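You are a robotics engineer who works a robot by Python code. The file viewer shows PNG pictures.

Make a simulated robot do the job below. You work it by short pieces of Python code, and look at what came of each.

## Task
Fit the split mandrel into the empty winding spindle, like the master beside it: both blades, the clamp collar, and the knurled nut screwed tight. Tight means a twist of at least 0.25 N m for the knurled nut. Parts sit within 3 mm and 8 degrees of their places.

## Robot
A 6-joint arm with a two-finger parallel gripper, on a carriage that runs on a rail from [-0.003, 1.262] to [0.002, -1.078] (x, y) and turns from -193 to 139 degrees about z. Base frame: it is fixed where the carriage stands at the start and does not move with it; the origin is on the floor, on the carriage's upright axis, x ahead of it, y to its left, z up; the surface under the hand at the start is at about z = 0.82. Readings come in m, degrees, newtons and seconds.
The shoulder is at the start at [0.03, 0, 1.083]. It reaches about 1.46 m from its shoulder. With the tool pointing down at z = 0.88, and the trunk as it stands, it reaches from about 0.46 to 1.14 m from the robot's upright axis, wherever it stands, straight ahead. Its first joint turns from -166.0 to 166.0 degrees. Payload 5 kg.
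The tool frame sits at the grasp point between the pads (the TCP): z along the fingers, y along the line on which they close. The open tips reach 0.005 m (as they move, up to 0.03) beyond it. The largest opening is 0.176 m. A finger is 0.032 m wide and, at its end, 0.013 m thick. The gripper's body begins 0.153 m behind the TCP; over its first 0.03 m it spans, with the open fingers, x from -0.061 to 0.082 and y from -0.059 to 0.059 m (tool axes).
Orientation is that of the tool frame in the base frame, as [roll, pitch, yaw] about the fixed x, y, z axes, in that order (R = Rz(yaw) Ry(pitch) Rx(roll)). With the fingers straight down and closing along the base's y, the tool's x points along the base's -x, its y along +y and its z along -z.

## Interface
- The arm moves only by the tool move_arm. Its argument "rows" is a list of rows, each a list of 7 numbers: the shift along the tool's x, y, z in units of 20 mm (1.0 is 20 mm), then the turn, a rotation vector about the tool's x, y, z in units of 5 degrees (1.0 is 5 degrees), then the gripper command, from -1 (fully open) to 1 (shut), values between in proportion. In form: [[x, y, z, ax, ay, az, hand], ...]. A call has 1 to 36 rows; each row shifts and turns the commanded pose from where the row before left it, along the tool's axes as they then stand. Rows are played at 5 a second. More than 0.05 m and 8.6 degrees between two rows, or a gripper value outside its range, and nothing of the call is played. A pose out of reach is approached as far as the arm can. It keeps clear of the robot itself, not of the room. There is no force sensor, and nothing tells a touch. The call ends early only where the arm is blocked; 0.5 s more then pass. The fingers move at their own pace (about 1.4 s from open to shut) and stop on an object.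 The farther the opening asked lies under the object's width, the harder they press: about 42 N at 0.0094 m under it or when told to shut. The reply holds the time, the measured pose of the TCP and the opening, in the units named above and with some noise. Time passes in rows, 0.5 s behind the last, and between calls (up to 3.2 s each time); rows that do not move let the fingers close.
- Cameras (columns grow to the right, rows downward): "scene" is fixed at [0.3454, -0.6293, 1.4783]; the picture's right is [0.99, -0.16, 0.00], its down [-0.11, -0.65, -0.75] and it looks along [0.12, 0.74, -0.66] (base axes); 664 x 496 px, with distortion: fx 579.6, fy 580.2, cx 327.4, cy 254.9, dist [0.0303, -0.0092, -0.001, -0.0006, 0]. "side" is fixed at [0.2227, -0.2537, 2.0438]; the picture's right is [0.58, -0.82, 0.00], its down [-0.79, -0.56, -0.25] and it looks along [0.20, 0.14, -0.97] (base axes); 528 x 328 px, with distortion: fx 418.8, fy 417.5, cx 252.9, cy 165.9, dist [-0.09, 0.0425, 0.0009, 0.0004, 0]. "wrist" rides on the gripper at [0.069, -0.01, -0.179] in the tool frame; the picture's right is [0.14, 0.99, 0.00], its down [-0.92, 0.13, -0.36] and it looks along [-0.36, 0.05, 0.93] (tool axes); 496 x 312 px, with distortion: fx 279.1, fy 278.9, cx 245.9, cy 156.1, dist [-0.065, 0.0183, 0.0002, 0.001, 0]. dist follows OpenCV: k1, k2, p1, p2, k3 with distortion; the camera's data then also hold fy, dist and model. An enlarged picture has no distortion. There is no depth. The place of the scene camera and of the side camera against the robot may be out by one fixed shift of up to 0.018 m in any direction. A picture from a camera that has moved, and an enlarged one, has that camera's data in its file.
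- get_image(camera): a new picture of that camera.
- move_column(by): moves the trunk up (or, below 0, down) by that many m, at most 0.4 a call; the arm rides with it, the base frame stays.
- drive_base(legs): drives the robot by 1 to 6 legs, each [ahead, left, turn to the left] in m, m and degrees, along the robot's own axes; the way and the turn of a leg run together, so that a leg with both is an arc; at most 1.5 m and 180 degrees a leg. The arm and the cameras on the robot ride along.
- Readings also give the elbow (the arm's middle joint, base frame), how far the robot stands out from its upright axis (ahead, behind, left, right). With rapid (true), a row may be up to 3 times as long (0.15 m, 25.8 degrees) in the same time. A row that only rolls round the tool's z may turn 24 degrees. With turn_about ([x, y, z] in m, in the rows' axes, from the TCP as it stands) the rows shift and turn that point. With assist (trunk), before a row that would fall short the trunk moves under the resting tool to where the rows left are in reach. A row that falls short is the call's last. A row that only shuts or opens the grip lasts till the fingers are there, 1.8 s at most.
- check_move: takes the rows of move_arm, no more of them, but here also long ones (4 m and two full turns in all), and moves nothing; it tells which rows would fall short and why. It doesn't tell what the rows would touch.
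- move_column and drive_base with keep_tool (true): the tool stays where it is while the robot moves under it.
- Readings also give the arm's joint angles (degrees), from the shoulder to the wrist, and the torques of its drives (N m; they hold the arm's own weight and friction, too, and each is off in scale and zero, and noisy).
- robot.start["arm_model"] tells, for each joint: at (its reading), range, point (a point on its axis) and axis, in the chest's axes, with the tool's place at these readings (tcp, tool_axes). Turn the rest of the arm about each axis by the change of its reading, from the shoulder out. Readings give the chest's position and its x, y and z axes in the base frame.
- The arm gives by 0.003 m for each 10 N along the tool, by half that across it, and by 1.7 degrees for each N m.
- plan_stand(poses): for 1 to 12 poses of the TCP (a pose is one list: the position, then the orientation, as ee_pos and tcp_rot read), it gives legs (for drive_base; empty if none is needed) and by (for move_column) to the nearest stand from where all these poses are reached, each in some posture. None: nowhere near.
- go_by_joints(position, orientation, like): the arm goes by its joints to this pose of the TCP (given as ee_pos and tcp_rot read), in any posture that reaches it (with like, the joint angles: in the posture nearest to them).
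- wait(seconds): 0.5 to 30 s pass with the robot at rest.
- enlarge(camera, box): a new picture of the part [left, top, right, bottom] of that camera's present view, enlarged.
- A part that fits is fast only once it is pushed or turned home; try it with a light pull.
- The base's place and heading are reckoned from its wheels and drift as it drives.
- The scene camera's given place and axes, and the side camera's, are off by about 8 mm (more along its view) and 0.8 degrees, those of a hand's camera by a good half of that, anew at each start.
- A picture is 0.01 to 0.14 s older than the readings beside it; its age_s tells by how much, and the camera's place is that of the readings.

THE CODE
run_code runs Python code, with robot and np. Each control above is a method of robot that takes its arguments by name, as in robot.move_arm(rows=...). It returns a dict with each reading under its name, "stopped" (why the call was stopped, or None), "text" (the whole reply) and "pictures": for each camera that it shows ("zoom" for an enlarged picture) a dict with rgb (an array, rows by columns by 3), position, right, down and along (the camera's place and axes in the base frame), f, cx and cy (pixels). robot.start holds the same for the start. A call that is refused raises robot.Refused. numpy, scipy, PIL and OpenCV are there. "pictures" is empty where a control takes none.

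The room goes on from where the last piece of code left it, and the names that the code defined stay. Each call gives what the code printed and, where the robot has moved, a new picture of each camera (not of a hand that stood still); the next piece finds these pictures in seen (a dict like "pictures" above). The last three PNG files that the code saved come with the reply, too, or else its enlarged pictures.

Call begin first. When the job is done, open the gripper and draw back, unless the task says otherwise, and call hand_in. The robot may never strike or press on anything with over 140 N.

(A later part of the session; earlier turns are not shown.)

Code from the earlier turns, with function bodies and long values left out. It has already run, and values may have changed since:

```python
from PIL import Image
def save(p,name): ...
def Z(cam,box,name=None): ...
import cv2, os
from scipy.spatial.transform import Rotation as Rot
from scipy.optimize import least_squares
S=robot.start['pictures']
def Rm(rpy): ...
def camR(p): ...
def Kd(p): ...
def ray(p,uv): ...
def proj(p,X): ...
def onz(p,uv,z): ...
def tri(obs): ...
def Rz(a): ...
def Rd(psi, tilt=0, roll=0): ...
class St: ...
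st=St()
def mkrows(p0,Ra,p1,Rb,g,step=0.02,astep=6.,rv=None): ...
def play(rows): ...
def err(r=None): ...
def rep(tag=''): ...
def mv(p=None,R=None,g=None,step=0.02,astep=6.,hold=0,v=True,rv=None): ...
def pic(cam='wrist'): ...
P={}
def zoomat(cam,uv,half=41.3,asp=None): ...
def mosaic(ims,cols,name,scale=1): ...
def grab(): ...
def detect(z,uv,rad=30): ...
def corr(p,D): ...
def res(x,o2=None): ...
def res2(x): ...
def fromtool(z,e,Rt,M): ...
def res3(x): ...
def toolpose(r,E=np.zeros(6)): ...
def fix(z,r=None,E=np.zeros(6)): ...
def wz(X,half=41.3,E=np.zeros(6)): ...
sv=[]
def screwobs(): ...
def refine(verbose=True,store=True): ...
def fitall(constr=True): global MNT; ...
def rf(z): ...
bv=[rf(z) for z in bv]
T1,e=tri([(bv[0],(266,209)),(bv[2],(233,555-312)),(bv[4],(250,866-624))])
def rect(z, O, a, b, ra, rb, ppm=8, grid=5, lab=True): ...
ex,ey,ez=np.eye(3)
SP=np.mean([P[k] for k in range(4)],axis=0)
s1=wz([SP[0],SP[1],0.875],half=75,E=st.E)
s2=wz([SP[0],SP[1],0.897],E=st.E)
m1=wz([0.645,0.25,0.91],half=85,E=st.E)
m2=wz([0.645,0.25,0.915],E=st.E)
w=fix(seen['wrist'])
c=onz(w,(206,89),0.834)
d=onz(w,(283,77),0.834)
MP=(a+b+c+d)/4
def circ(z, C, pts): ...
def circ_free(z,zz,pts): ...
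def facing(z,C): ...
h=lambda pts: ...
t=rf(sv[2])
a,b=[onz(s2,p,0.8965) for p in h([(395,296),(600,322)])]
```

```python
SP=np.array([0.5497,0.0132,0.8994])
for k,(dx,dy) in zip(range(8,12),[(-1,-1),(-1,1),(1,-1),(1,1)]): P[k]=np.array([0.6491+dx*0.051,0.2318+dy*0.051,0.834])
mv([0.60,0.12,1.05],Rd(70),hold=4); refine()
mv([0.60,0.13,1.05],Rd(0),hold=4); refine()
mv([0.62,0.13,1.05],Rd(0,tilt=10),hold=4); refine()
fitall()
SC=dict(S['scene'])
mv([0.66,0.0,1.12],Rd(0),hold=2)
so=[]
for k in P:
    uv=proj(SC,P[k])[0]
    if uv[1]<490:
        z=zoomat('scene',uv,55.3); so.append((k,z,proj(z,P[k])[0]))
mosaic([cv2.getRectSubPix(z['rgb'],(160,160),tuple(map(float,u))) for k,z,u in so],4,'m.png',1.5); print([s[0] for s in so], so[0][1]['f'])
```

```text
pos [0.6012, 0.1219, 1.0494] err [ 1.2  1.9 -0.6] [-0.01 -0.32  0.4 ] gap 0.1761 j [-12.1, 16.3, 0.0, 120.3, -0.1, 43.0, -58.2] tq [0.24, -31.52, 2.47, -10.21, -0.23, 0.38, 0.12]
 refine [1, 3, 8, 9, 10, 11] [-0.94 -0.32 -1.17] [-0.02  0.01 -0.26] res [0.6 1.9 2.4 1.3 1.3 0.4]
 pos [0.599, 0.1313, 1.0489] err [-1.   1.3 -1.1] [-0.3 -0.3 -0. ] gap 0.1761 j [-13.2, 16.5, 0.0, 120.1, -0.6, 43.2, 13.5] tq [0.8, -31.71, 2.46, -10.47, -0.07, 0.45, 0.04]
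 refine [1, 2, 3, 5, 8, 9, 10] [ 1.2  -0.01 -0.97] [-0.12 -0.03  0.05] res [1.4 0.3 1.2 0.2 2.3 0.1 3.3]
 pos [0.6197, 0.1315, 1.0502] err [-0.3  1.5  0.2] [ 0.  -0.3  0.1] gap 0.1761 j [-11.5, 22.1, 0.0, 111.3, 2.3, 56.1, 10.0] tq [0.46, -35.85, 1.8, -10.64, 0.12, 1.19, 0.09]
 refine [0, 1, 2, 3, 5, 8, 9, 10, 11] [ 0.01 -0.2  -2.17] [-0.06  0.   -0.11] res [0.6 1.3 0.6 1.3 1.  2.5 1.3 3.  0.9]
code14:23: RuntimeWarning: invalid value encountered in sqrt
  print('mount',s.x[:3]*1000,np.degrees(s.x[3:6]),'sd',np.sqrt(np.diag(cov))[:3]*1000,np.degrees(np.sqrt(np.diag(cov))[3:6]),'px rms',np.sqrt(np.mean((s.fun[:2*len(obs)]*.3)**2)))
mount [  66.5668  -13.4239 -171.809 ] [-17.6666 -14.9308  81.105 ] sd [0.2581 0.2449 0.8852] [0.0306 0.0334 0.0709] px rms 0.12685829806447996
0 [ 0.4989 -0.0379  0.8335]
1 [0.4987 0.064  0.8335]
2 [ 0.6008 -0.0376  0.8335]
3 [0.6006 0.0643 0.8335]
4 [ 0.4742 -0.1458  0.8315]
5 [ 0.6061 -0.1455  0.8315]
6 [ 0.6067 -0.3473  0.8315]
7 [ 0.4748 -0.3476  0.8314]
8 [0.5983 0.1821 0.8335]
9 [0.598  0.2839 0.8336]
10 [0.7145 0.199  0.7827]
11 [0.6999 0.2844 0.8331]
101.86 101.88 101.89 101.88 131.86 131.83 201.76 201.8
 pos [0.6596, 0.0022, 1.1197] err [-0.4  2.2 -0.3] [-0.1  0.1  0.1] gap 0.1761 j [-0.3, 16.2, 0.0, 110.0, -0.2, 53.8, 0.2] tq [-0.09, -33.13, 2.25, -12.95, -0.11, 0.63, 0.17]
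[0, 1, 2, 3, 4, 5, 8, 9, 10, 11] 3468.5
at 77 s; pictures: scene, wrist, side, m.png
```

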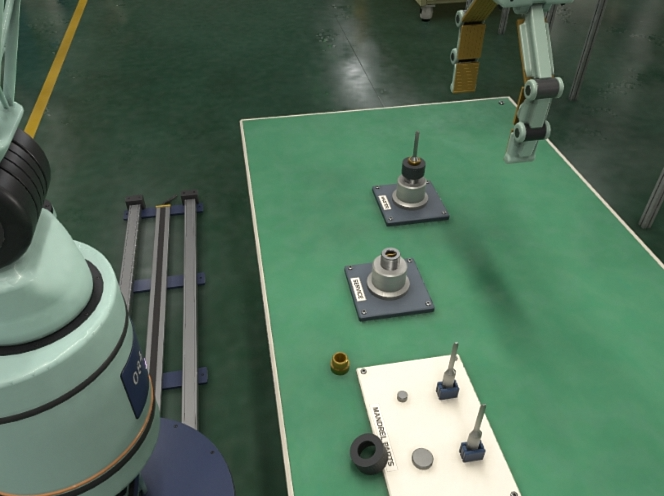

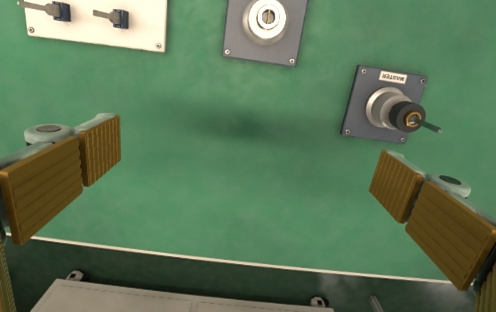

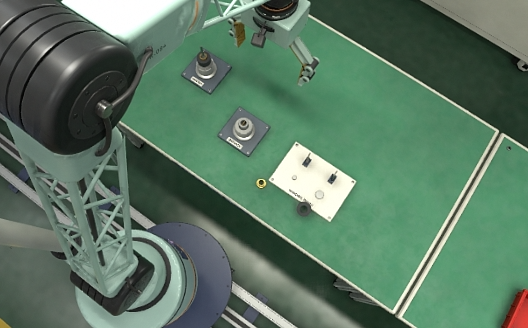

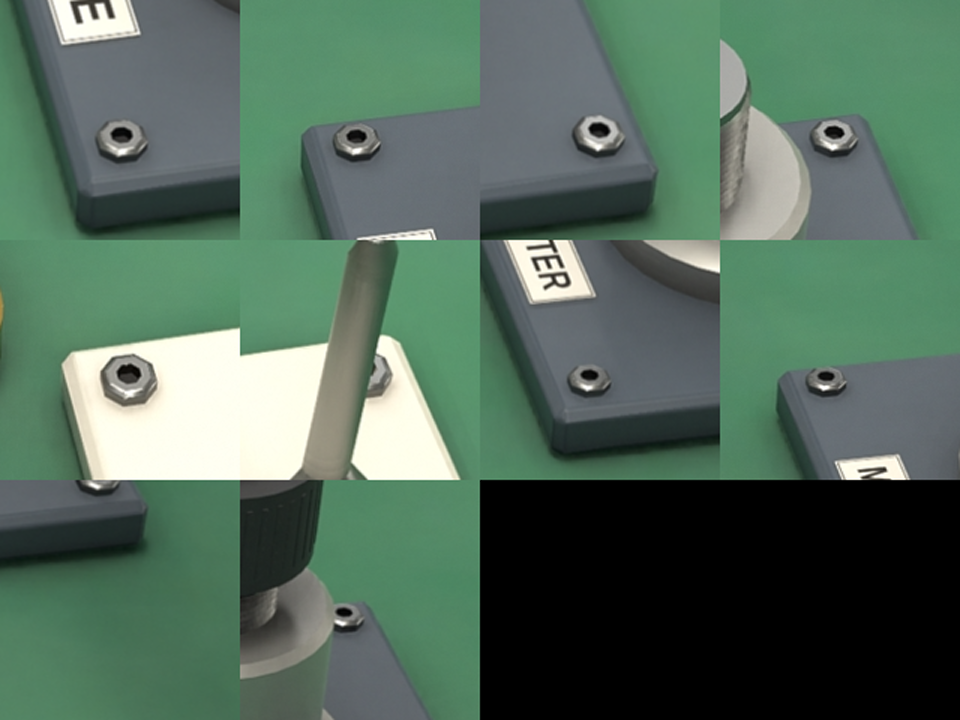

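```python
P[11][2]=0.8335; P[11][:2]=P[9][:2]+(P[2]-P[0])[:2]; P[10]=P[8]+P[11]-P[9]
SP=np.r_[np.mean([P[k] for k in range(4)],axis=0)[:2],0.8989]; print(SP)
clicks={0:(121,135),1:(356-240,137),2:(598-480,129),3:(834-720,131),4:(128,374-240),8:(589-480,375-240),9:(826-720,376-240),11:(345-240,612-480)}
sob=[]
def darkc(z,c,r=9):
    g=cv2.cvtColor(z['rgb'],cv2.COLOR_RGB2GRAY).astype(float); Y,X=np.mgrid[:g.shape[0],:g.shape[1]]
    for it in range(3):
        m=((X-c[0])/r)**2+((Y-c[1])/(r*.8))**2<1; w=np.clip(75-g,0,35)*m; c=np.array([(w*X).sum(),(w*Y).sum()])/w.sum()
    return c
for k,z,u in so:
    if k in clicks:
        c0=u+(np.array(clicks[k])+.5)/1.5-.5-79.5; c=darkc(z,c0,9 if k<8 else 7); print(k,c-c0); sob.append((P[k],z,c))
z=zoomat('scene',(514,493),55.3); save(z,'z0.png'); zz6=z
f=lambda D:np.concatenate([proj(corr(z,D),X)[0]-c for X,z,c in sob])
s=least_squares(f,np.zeros(6),x_scale=.001); DS=s.x; print(DS[:3]*1000,np.degrees(DS[3:]),s.fun.round(2))
def sz(X,half=55.3):
    uv=proj(corr(SC,DS),X)[0]; return corr(zoomat('scene',uv,half),DS)
print(proj(corr(zz6,DS),P[6]))
z=sz(SP); print('spindle top',proj(z,SP)); save(z,'z1.png')
z=sz(T1); print('tip1',proj(z,T1-[0,0,.0005])); save(z,'z2.png')
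```

```text
[0.5497 0.0132 0.8989]
0 [ 0.1881 -0.6194]
1 [ 0.1334 -0.6949]
2 [0.5507 0.2627]
3 [-0.0377  0.5738]
4 [ 0.2978 -1.0492]
8 [ 0.1026 -0.2549]
9 [-0.1463 -0.1024]
11 [-0.8815 -0.1042]
[-4.667   0.1898 -1.9744] [0.2134 0.3174 0.4611] [ 0.07 -0.09  0.06 -0.05 -0.2  -0.12 -0.08 -0.09  0.06  0.28  0.07 -0.28 -0.02  0.13  0.06  0.21]
[[334.2686 486.9962]]
spindle top [[333.5358 247.4821]]
tip1 [[333.0686 250.4905]]
at 77 s; pictures: z0.png, z1.png, z2.png
```

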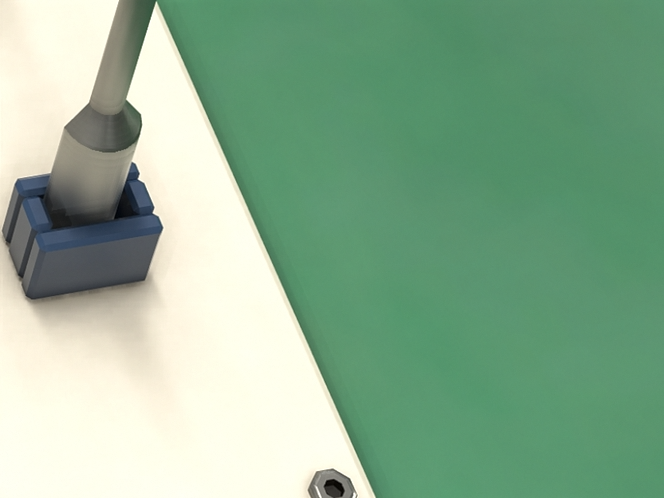

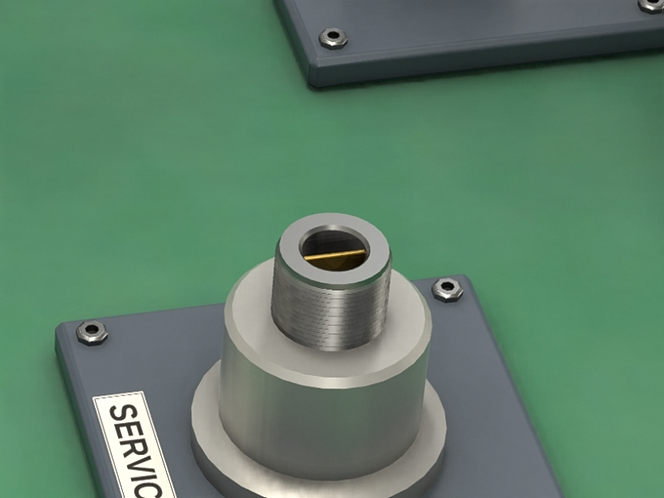

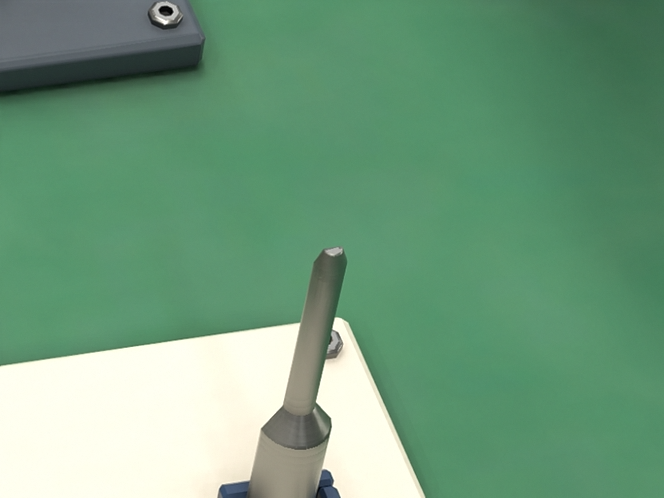

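```python
def G(gap): return float(np.clip(1-2*gap/0.176,-1,1))
def grip(gap=None,g=None,extra=2):
    g=G(gap) if g is None else g
    r=play([[0,0,0,0,0,0,g]]); 
    if extra: r=play([[0,0,0,0,0,0,g]]*extra)
    return r
mv([0.56,-0.07,0.99],Rd(80),hold=3); refine(store=False)
ims=[];fz={}
for gap in (0.06,0.04,0.02,0.004):
    grip(gap); rep(); e,Rt=toolpose(st.r,st.E)
    z=sz(e+Rt@[0,0,0.02]); w=wz(e+Rt@[0,0,0.02],half=60,E=st.E); fz[gap]=(z,w,e,Rt,st.r['finger_gap'])
    ims.append(rect(z,e+Rt@[0.016,0,0],Rt[:,1],-Rt[:,2],(-50,50),(-45,15),ppm=5))
mosaic(ims,2,'m.png'); mosaic([v[1]['rgb'] for v in fz.values()],2,'m2.png'); save(z,'z0.png')
```

```text
pos [0.5605, -0.0684, 0.9892] err [ 0.5  1.6 -0.8] [ 0.16 -0.23 -0.2 ] gap 0.1761 j [7.5, 17.4, 0.0, 129.1, 0.2, 33.3, -87.5] tq [0.62, -30.27, 2.31, -8.93, -0.08, 0.57, 0.06]
 refine [0, 1, 2, 3, 4, 5, 8, 10] [ 0.49 -0.88  0.08] [-0.06  0.03  0.03] res [0.3 0.1 0.1 0.1 0.3 0.3 0.2 0.1]
 pos [0.5605, -0.0685, 0.9891] err [ 0.5  1.5 -0.9] [ 0.06 -0.21 -0.2 ] gap 0.0601 j [7.5, 17.4, 0.0, 129.1, 0.1, 33.3, -87.4] tq [0.48, -30.2, 2.84, -8.6, 0.02, 0.5, 0.08]
 pos [0.5605, -0.0685, 0.9891] err [ 0.5  1.5 -0.9] [ 0.06 -0.21 -0.2 ] gap 0.0401 j [7.5, 17.4, 0.0, 129.1, 0.1, 33.3, -87.4] tq [0.25, -30.36, 2.4, -8.9, -0.06, 0.45, 0.0]
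 pos [0.5605, -0.0685, 0.9891] err [ 0.5  1.5 -0.9] [ 0.06 -0.21 -0.2 ] gap 0.0202 j [7.5, 17.4, 0.0, 129.1, 0.1, 33.3, -87.4] tq [0.64, -30.74, 2.49, -9.16, -0.29, 0.42, 0.02]
 pos [0.5605, -0.0685, 0.9891] err [ 0.5  1.5 -0.9] [ 0.06 -0.21 -0.2 ] gap 0.0037 j [7.5, 17.4, 0.0, 129.1, 0.1, 33.3, -87.4] tq [0.84, -30.67, 2.23, -8.67, 0.0, 0.46, 0.04]
at 86 s; pictures: scene, wrist, side, m.png, m2.png, z0.png
```

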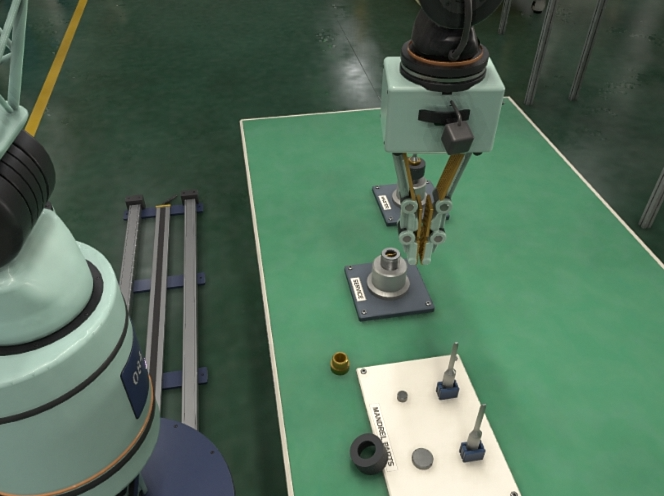

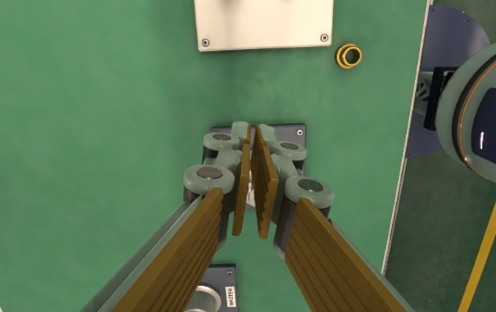

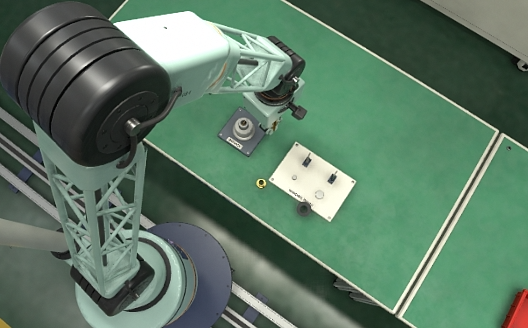

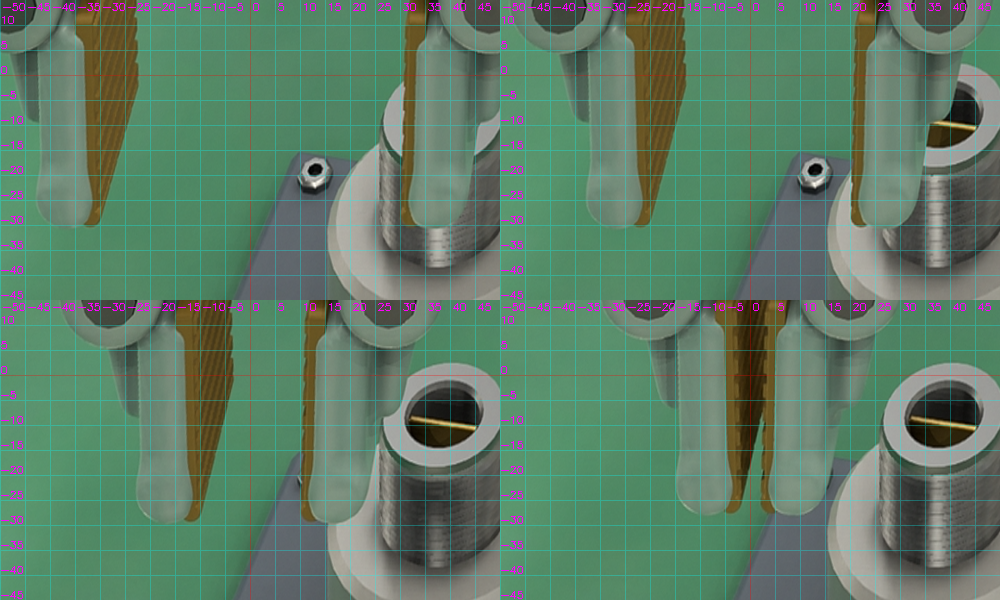

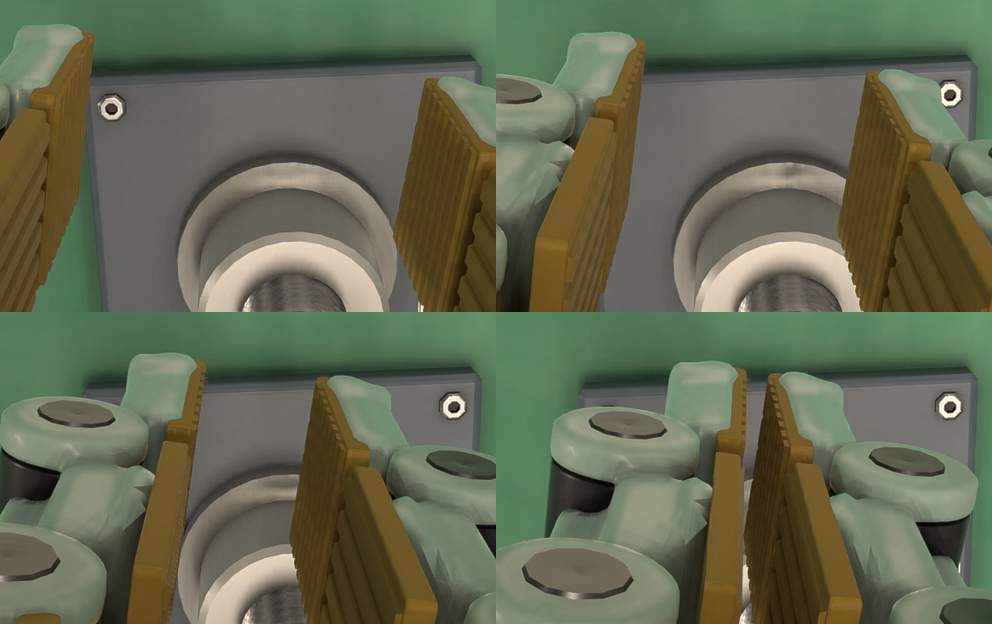

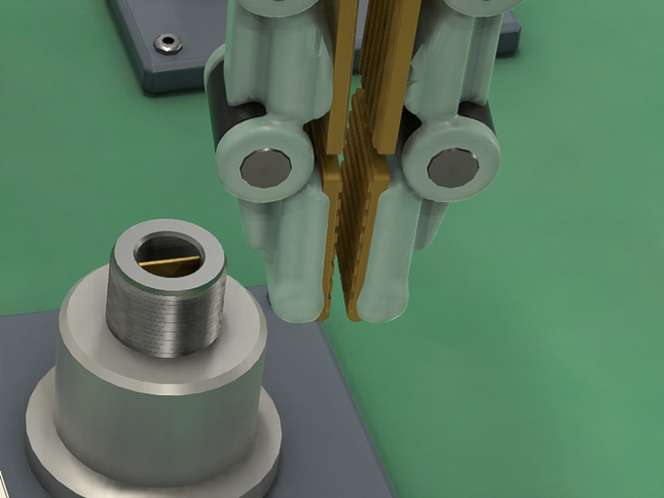

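```python
def true(): return toolpose(st.r,st.E)
def goto(p,R,tol=0.00025,n=3,step=0.02,v=True,atol=0.15):
    # move, then correct by the screws in sight
    p=np.array(p,float)
    mv(p+st.off,R,step=step,hold=3,v=False)
    for i in range(n):
        refine(False,False); e,Rt=true(); d=p-e; a=Rot.from_matrix(R@Rt.T).as_rotvec()
        if v: print('  off',(-d*1000).round(2),(-np.degrees(a)).round(2),'E',(st.E[:3]*1000).round(2))
        if (np.abs(d).max()<tol and np.degrees(np.abs(a).max())<atol) or i==n-1: break
        mv(st.p+d,Rot.from_rotvec(a*0.8).as_matrix()@st.R,hold=3,v=False)
    st.off=st.p-p
    if v: rep()
st.off=np.array([0,-0.001,0])
grip(0.04)
mv([0.56,-0.1,1.02],Rd(0),v=False); mv([0.575,-0.19,1.02],Rd(-90),v=False); mv([0.575,-0.198,1.02],Rd(-179.9),v=False)
goto([0.5753,-0.198,0.975],Rd(-179.9))
z=wz(T1-[0,0,0.045],E=st.E); z2=sz(T1)
mosaic([z['rgb']],1,'m.png',2); save(z2,'z0.png')
zB1=z
```

```text
off [ 1.83  0.93 -1.  ] [-0.05  0.01  0.4 ] E [-0.67  0.93 -0.2 ]
  off [-1.49  0.32 -0.04] [-0.02 -0.08 -0.12] E [0.61 0.82 0.16]
  off [ 0.3  -0.01 -0.03] [-0.02 -0.01 -0.11] E [ 0.9   0.89 -0.03]
 pos [0.5747, -0.1989, 0.975] err [-0.3  1.4 -1. ] [-0.06 -0.05  0.13] gap 0.0394 j [20.0, 21.4, 0.0, 124.4, 0.0, 34.2, 160.1] tq [0.5, -34.39, 2.53, -8.18, -0.02, 0.42, 0.04]
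at 101 s; pictures: scene, wrist, side, m.png, z0.png
```

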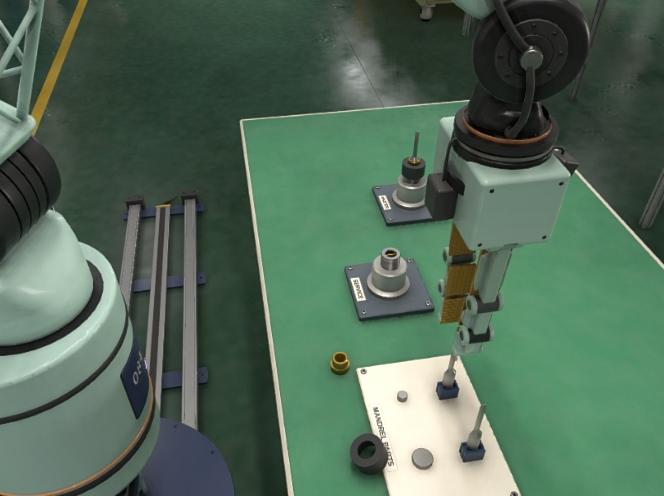

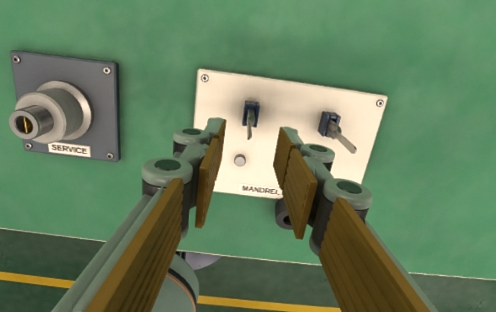

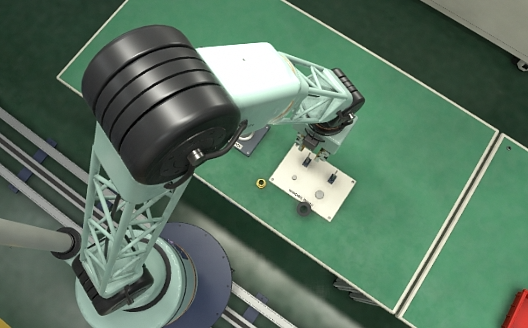

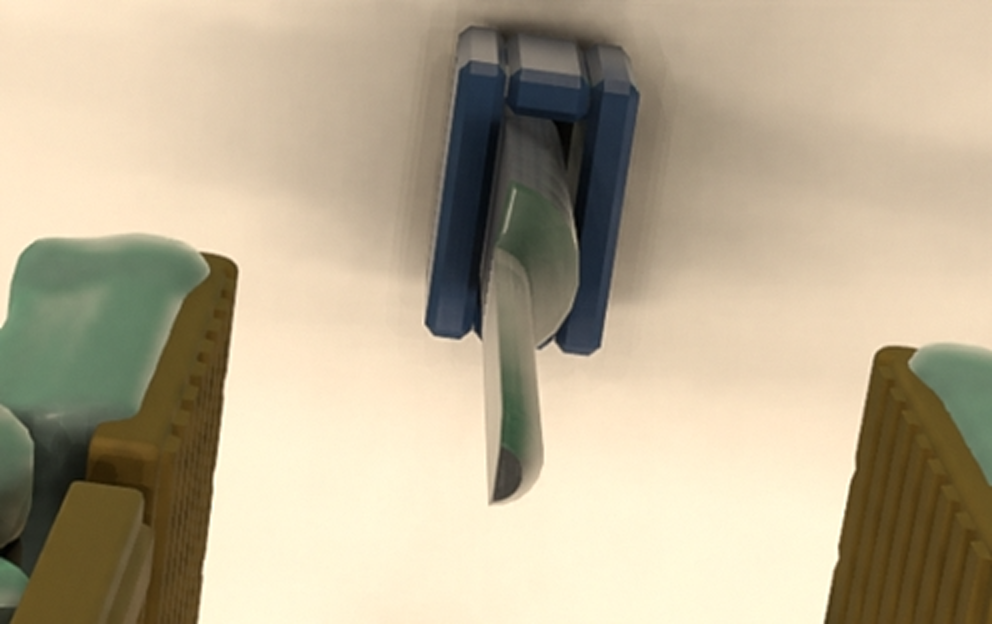

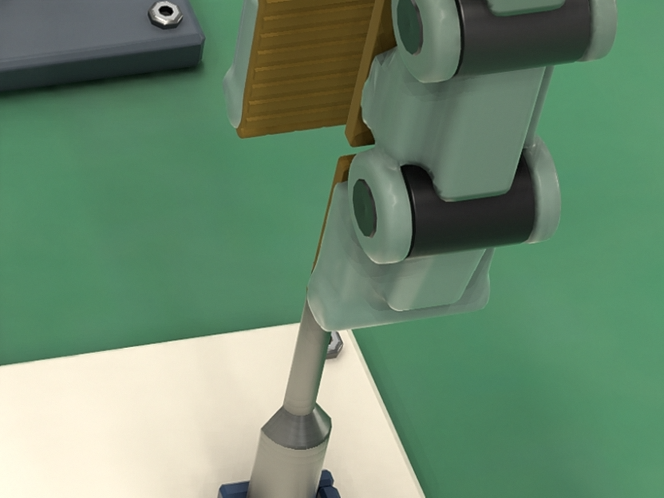

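```python
def blade_lines(c=0.5):
    L=[]
    prof=[(0,8.),(43,8.),(50,3.55),(96,3.55),(100,2.0)]
    ed=[[],[]]
    for zz,r in prof:
        a0=np.arcsin(c/r); a=np.linspace(a0,np.pi-a0,25)
        pts=np.c_[r*np.cos(a),r*np.sin(a)-c,np.full(25,zz)]
        L.append(np.r_[pts,pts[:1]]); ed[0].append(pts[0]); ed[1].append(pts[-1])
    L+= [np.array(ed[0]),np.array(ed[1])]
    return [l*1e-3 for l in L]
def over(z,lines,sc=2,col=(255,0,0),im=None):
    if im is None: im=cv2.resize(z['rgb'],None,fx=sc,fy=sc,interpolation=cv2.INTER_CUBIC)
    for l in lines:
        uv=(proj(z,l)+.5)*sc-.5
        cv2.polylines(im,[np.round(uv*16).astype(np.int32)],False,col,1,cv2.LINE_AA,4)
    return im
def place(lines,o,R): return [l@R.T+o for l in lines]
BL=blade_lines()
print(onz(zB1,h([(497,475)])[0],0.9297),onz(zB1,h([(500,450)])[0],0.9297),onz(zB1,h([(494,500)])[0],0.9297),onz(zB1,h([(521,475)])[0],0.9297))
print(onz(zB1,h([(514,186)])[0],0.8727),onz(zB1,h([(579,270)])[0],0.8727))
o=np.array([0.5752,-0.1965,0.8297]); Rb=Rz(180.1)
Image.fromarray(over(zB1,place(BL,o,Rb))).save('m.png')
Image.fromarray(over(z2,place(BL,o,Rb),sc=1.5)).save('m2.png')
mosaic([over(rf(bv[2]),place(BL,o,Rb))[:,300:700],over(rf(bv[4]),place(BL,o,Rb))[:,300:700],over(rf(bv[0]),place(BL,o,Rb))[:,300:700]],3,'m3.png')
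```

```text
[ 0.5751 -0.1969  0.9297] [ 0.5769 -0.1968  0.9297] [ 0.5733 -0.1969  0.9297] [ 0.5754 -0.1985  0.9297]
[ 0.5827 -0.198   0.8727] [ 0.5764 -0.2044  0.8727]
at 101 s; pictures: m.png, m2.png, m3.png
```

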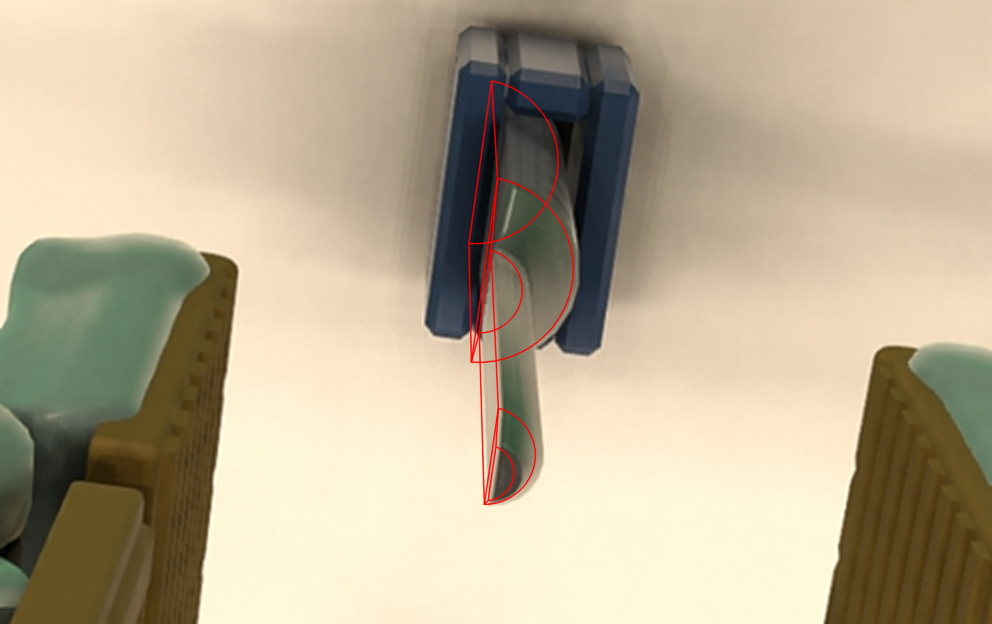

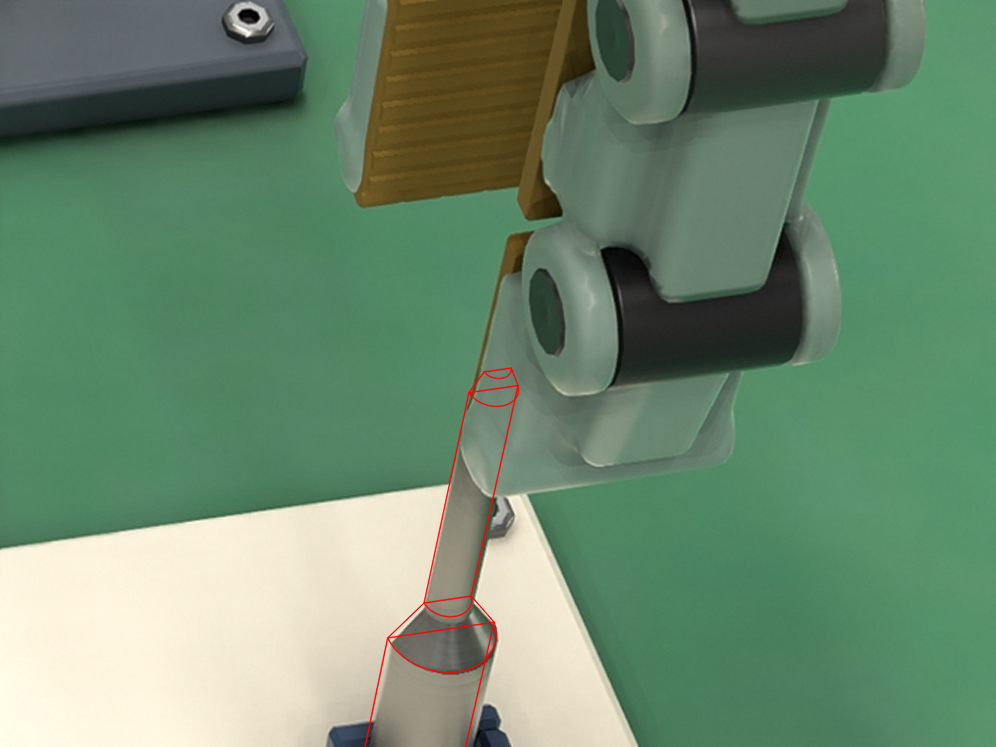

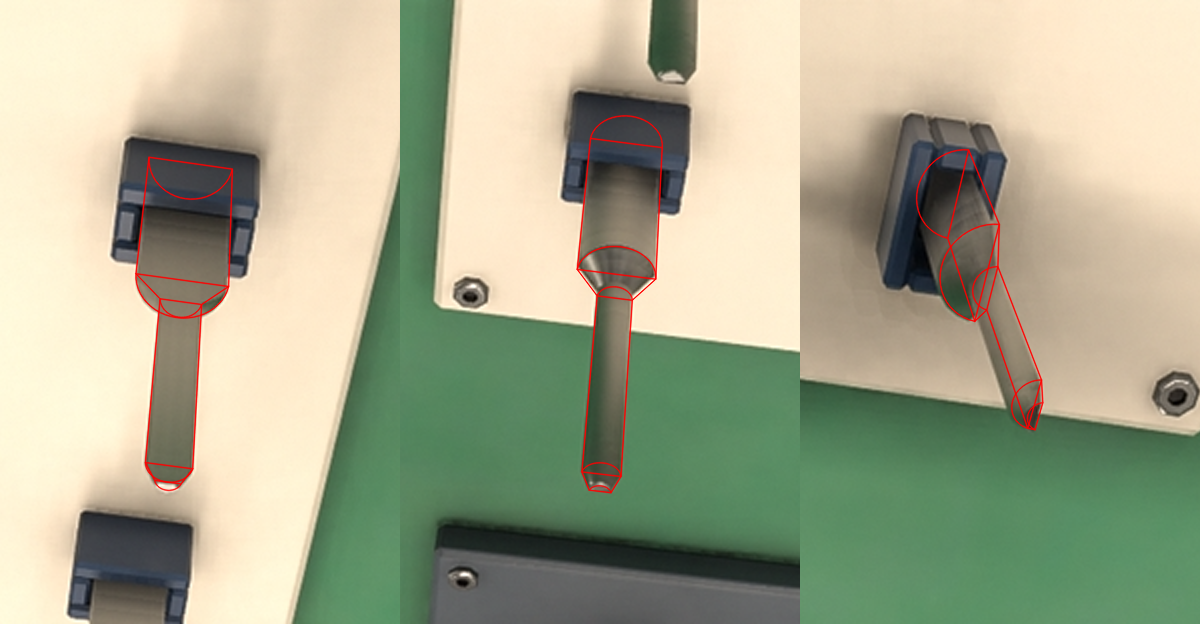

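```python
def blade_lines():
    L=[]
    for prof,c in (([(0,7.7),(43,7.7),(50,3.6)],1.0),([(50,3.5),(96,3.5),(100,1.9)],0.05)):
        ed=[[],[]]
        for zz,r in prof:
            a0=np.arcsin(c/r); a=np.linspace(a0,np.pi-a0,25)
            pts=np.c_[r*np.cos(a),r*np.sin(a),np.full(25,zz)]
            L.append(np.r_[pts,pts[:1]]); ed[0].append(pts[0]); ed[1].append(pts[-1])
        L+= [np.array(ed[0]),np.array(ed[1])]
    return [l*1e-3 for l in L]
BL=blade_lines()
grip(0.02)
goto([0.5752,-0.1986,0.9325],Rd(-179.9),step=0.01,n=4)
o=np.array([0.5752,-0.1969,0.8297])
z=wz(T1-[0,0,0.045],E=st.E); z2=sz(T1-[0,0,0.04])
Image.fromarray(over(z,place(BL,o,Rb))).save('m.png'); Image.fromarray(over(z2,place(BL,o,Rb),sc=1.5)).save('m2.png')
```

```text
off [0.66 0.46 0.62] [-0.01 -0.01 -0.11] E [ 0.46 -0.64  0.72]
  off [-0.48 -0.44 -0.35] [ 0.01 -0.02  0.39] E [-0.98  0.76 -0.95]
  off [ 0.44 -0.58 -0.34] [-0.01 -0.08 -0.11] E [-0.36  0.92 -0.24]
  off [-0.03  0.03  0.22] [-0.01 -0.08 -0.1 ] E [-0.13 -0.97  1.22]
 pos [0.5753, -0.1976, 0.9315] err [ 1.1  2.7 -2.1] [ 0.1  -0.19  0.04] gap 0.0196 j [20.0, 24.7, 0.0, 126.2, 0.0, 29.1, 160.0] tq [0.56, -35.44, 2.32, -7.37, -0.18, 0.39, 0.09]
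at 107 s; pictures: scene, wrist, side, m.png, m2.png
```

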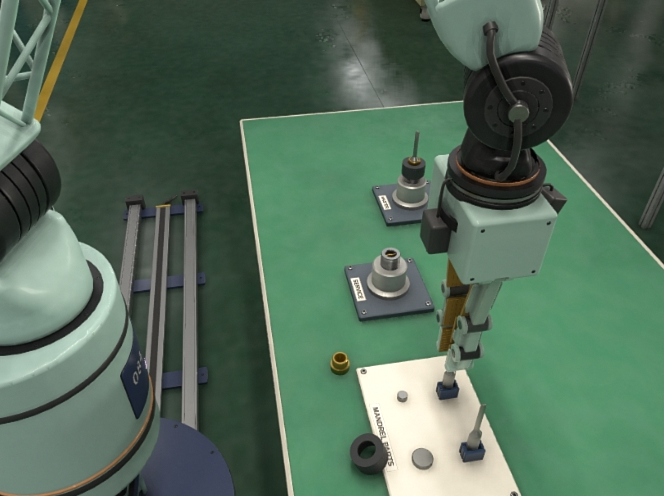

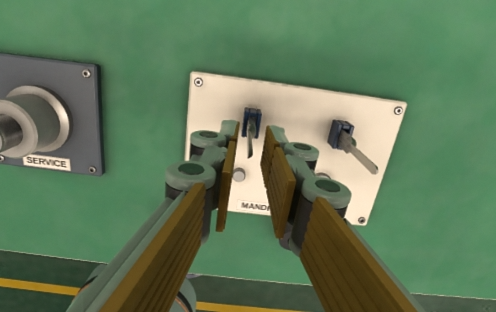

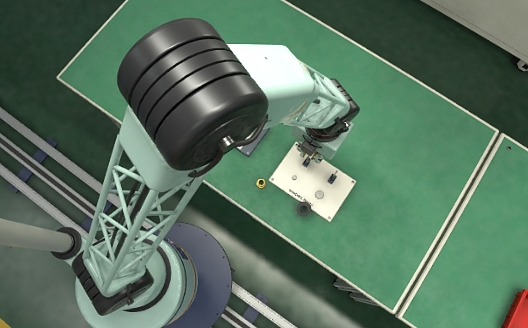

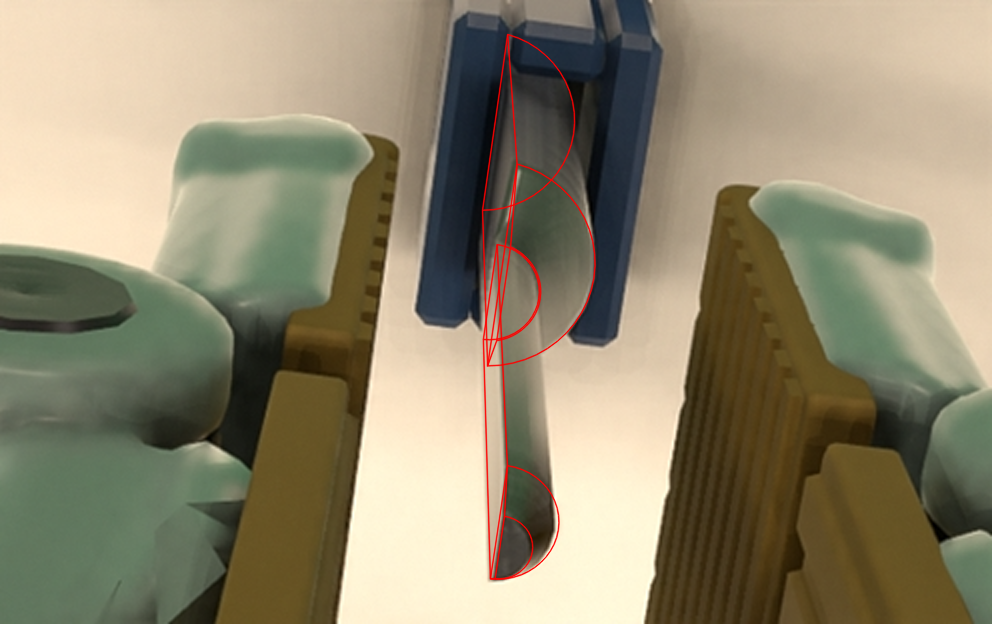

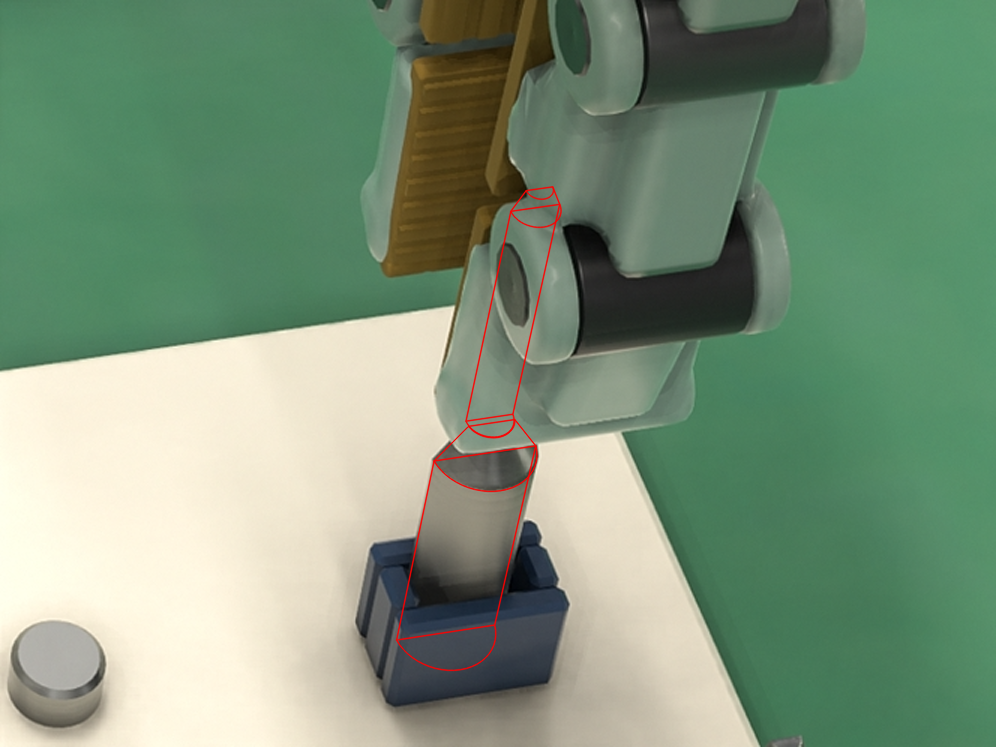

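```python
e,Rt=true()
for p in h([(398,150),(718,195)]): print(Rt.T@(onz(z,p,e[2]-0.0285)-e)*1000)
grip(0.008); grip(g=1.,extra=4); refine(True,False); rep(); print(true()[0])
z=wz(T1-[0,0,0.045],E=st.E); z2=sz(T1-[0,0,0.04])
Image.fromarray(over(z,place(BL,o,Rb))).save('m.png'); Image.fromarray(over(z2,place(BL,o,Rb),sc=1.5)).save('m2.png')
```

```text
[15.4473 -9.7844 28.5218]
[15.327  10.2281 28.5239]
 refine [0, 2, 4, 5, 6, 7] [-0.13 -0.91  1.2 ] [-0.12  0.01  0.  ] res [ 0.1  0.1 18.8  0.1  0.1  0.2]
 pos [0.5753, -0.1976, 0.9314] err [ 1.1  2.7 -2.2] [ 0.1  -0.19  0.04] gap 0.0031 j [20.0, 24.7, 0.0, 126.2, 0.0, 29.1, 160.0] tq [0.78, -36.14, 2.56, -7.7, -0.05, 0.54, 0.03]
[ 0.5752 -0.1985  0.9326]
at 110 s; pictures: scene, wrist, side, m.png, m2.png
```

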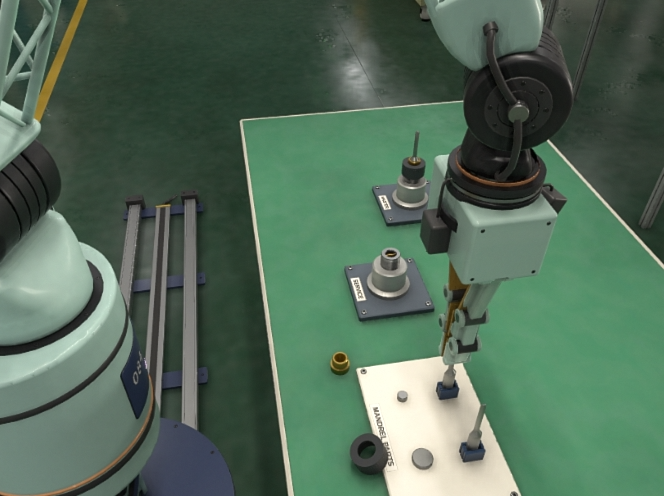

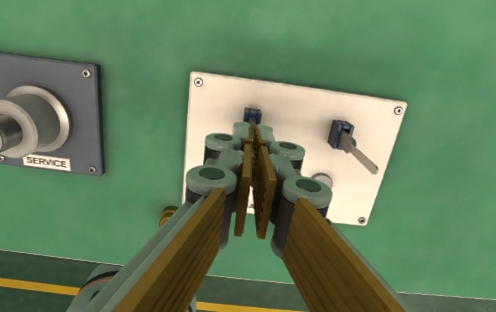

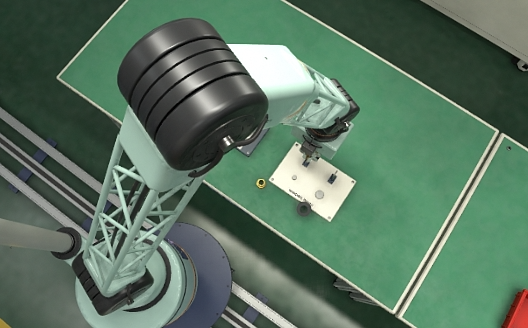

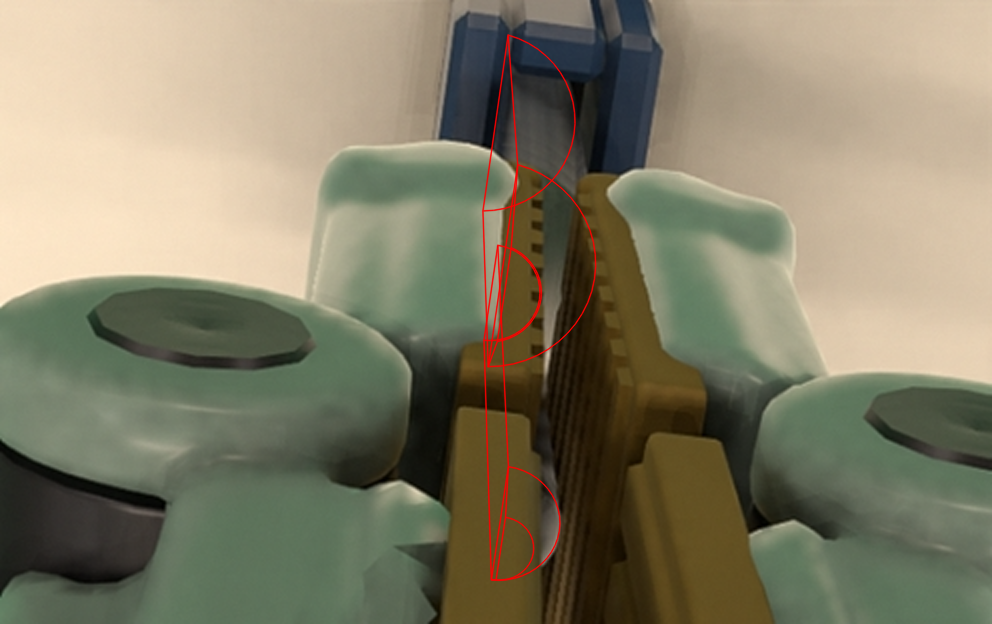

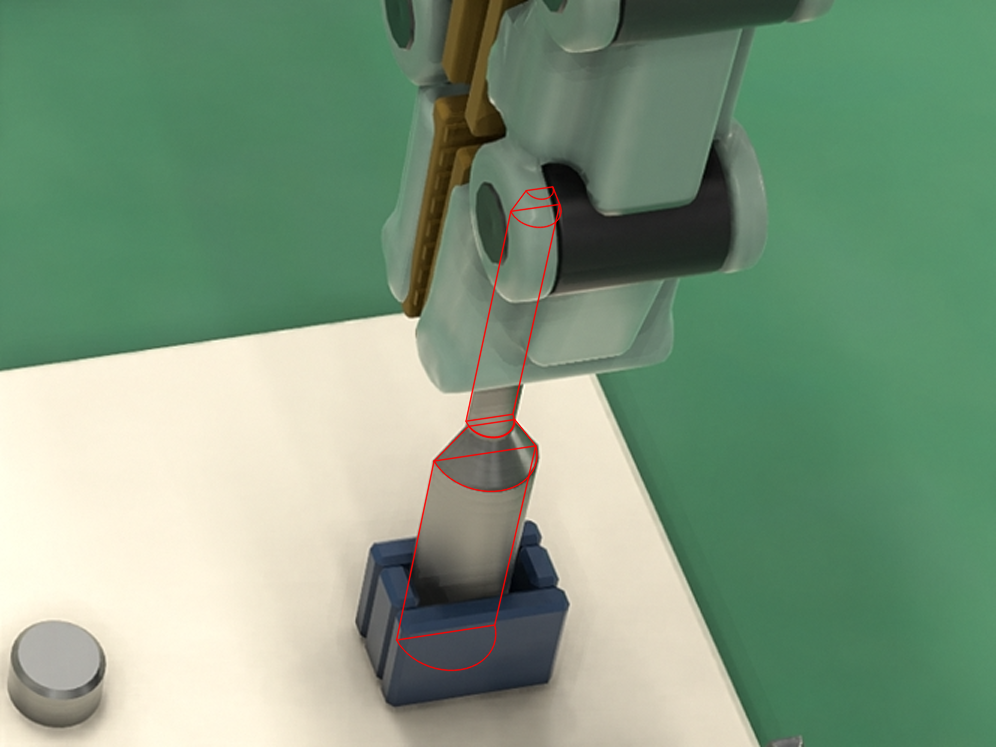

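```python
e,Rt=true(); hold_o=Rt.T@(o-e); hold_R=Rt.T@Rb; print(hold_o*1000)
mv(st.p+[0,0,0.008],step=0.002,hold=1); mv(st.p+[0,0,0.027],step=0.004,hold=3); refine(True,False)
def held(): 
    e,Rt=true(); return e+Rt@hold_o,Rt@hold_R
def show(lines,C=None,extra=[],sc=1.5,half=55.3):
    o_,R_=held(); L=place(lines,o_,R_)+extra
    C=o_+[0,0,0.015] if C is None else C
    z=wz(C,E=st.E); z2=sz(C,half)
    Image.fromarray(np.vstack([over(z,[],sc=2),over(z,L)])[:,250:750]).save('m.png'); 
    Image.fromarray(np.hstack([over(z2,[],sc=2)[150:850,414:914],over(z2,L,sc=2)[150:850,414:914]])).save('m2.png'); return z,z2
z,z2=show(BL)
```

```text
[ -0.135   -1.646  102.9017]
 pos [0.5746, -0.1995, 0.9397] err [ 0.4  0.8 -1.9] [ 0.1  -0.19  0.04] gap 0.0031 j [20.0, 24.0, 0.0, 125.9, 0.0, 30.0, 160.0] tq [0.58, -35.23, 2.35, -8.53, -0.11, 0.34, 0.1]
 pos [0.5762, -0.1974, 0.9691] err [2.  2.9 0.5] [ 0.1  -0.19  0.04] gap 0.0031 j [19.9, 21.8, 0.0, 124.8, 0.0, 33.3, 160.1] tq [0.72, -33.33, 2.91, -9.32, -0.13, 0.6, 0.04]
 refine [0, 1, 2, 3, 5, 6, 7] [-1.34 -0.07 -0.77] [-0.13  0.06  0.  ] res [0.3 0.1 0.1 0.2 0.1 0.1 0.3]
at 113 s; pictures: scene, wrist, side, m.png, m2.png
```

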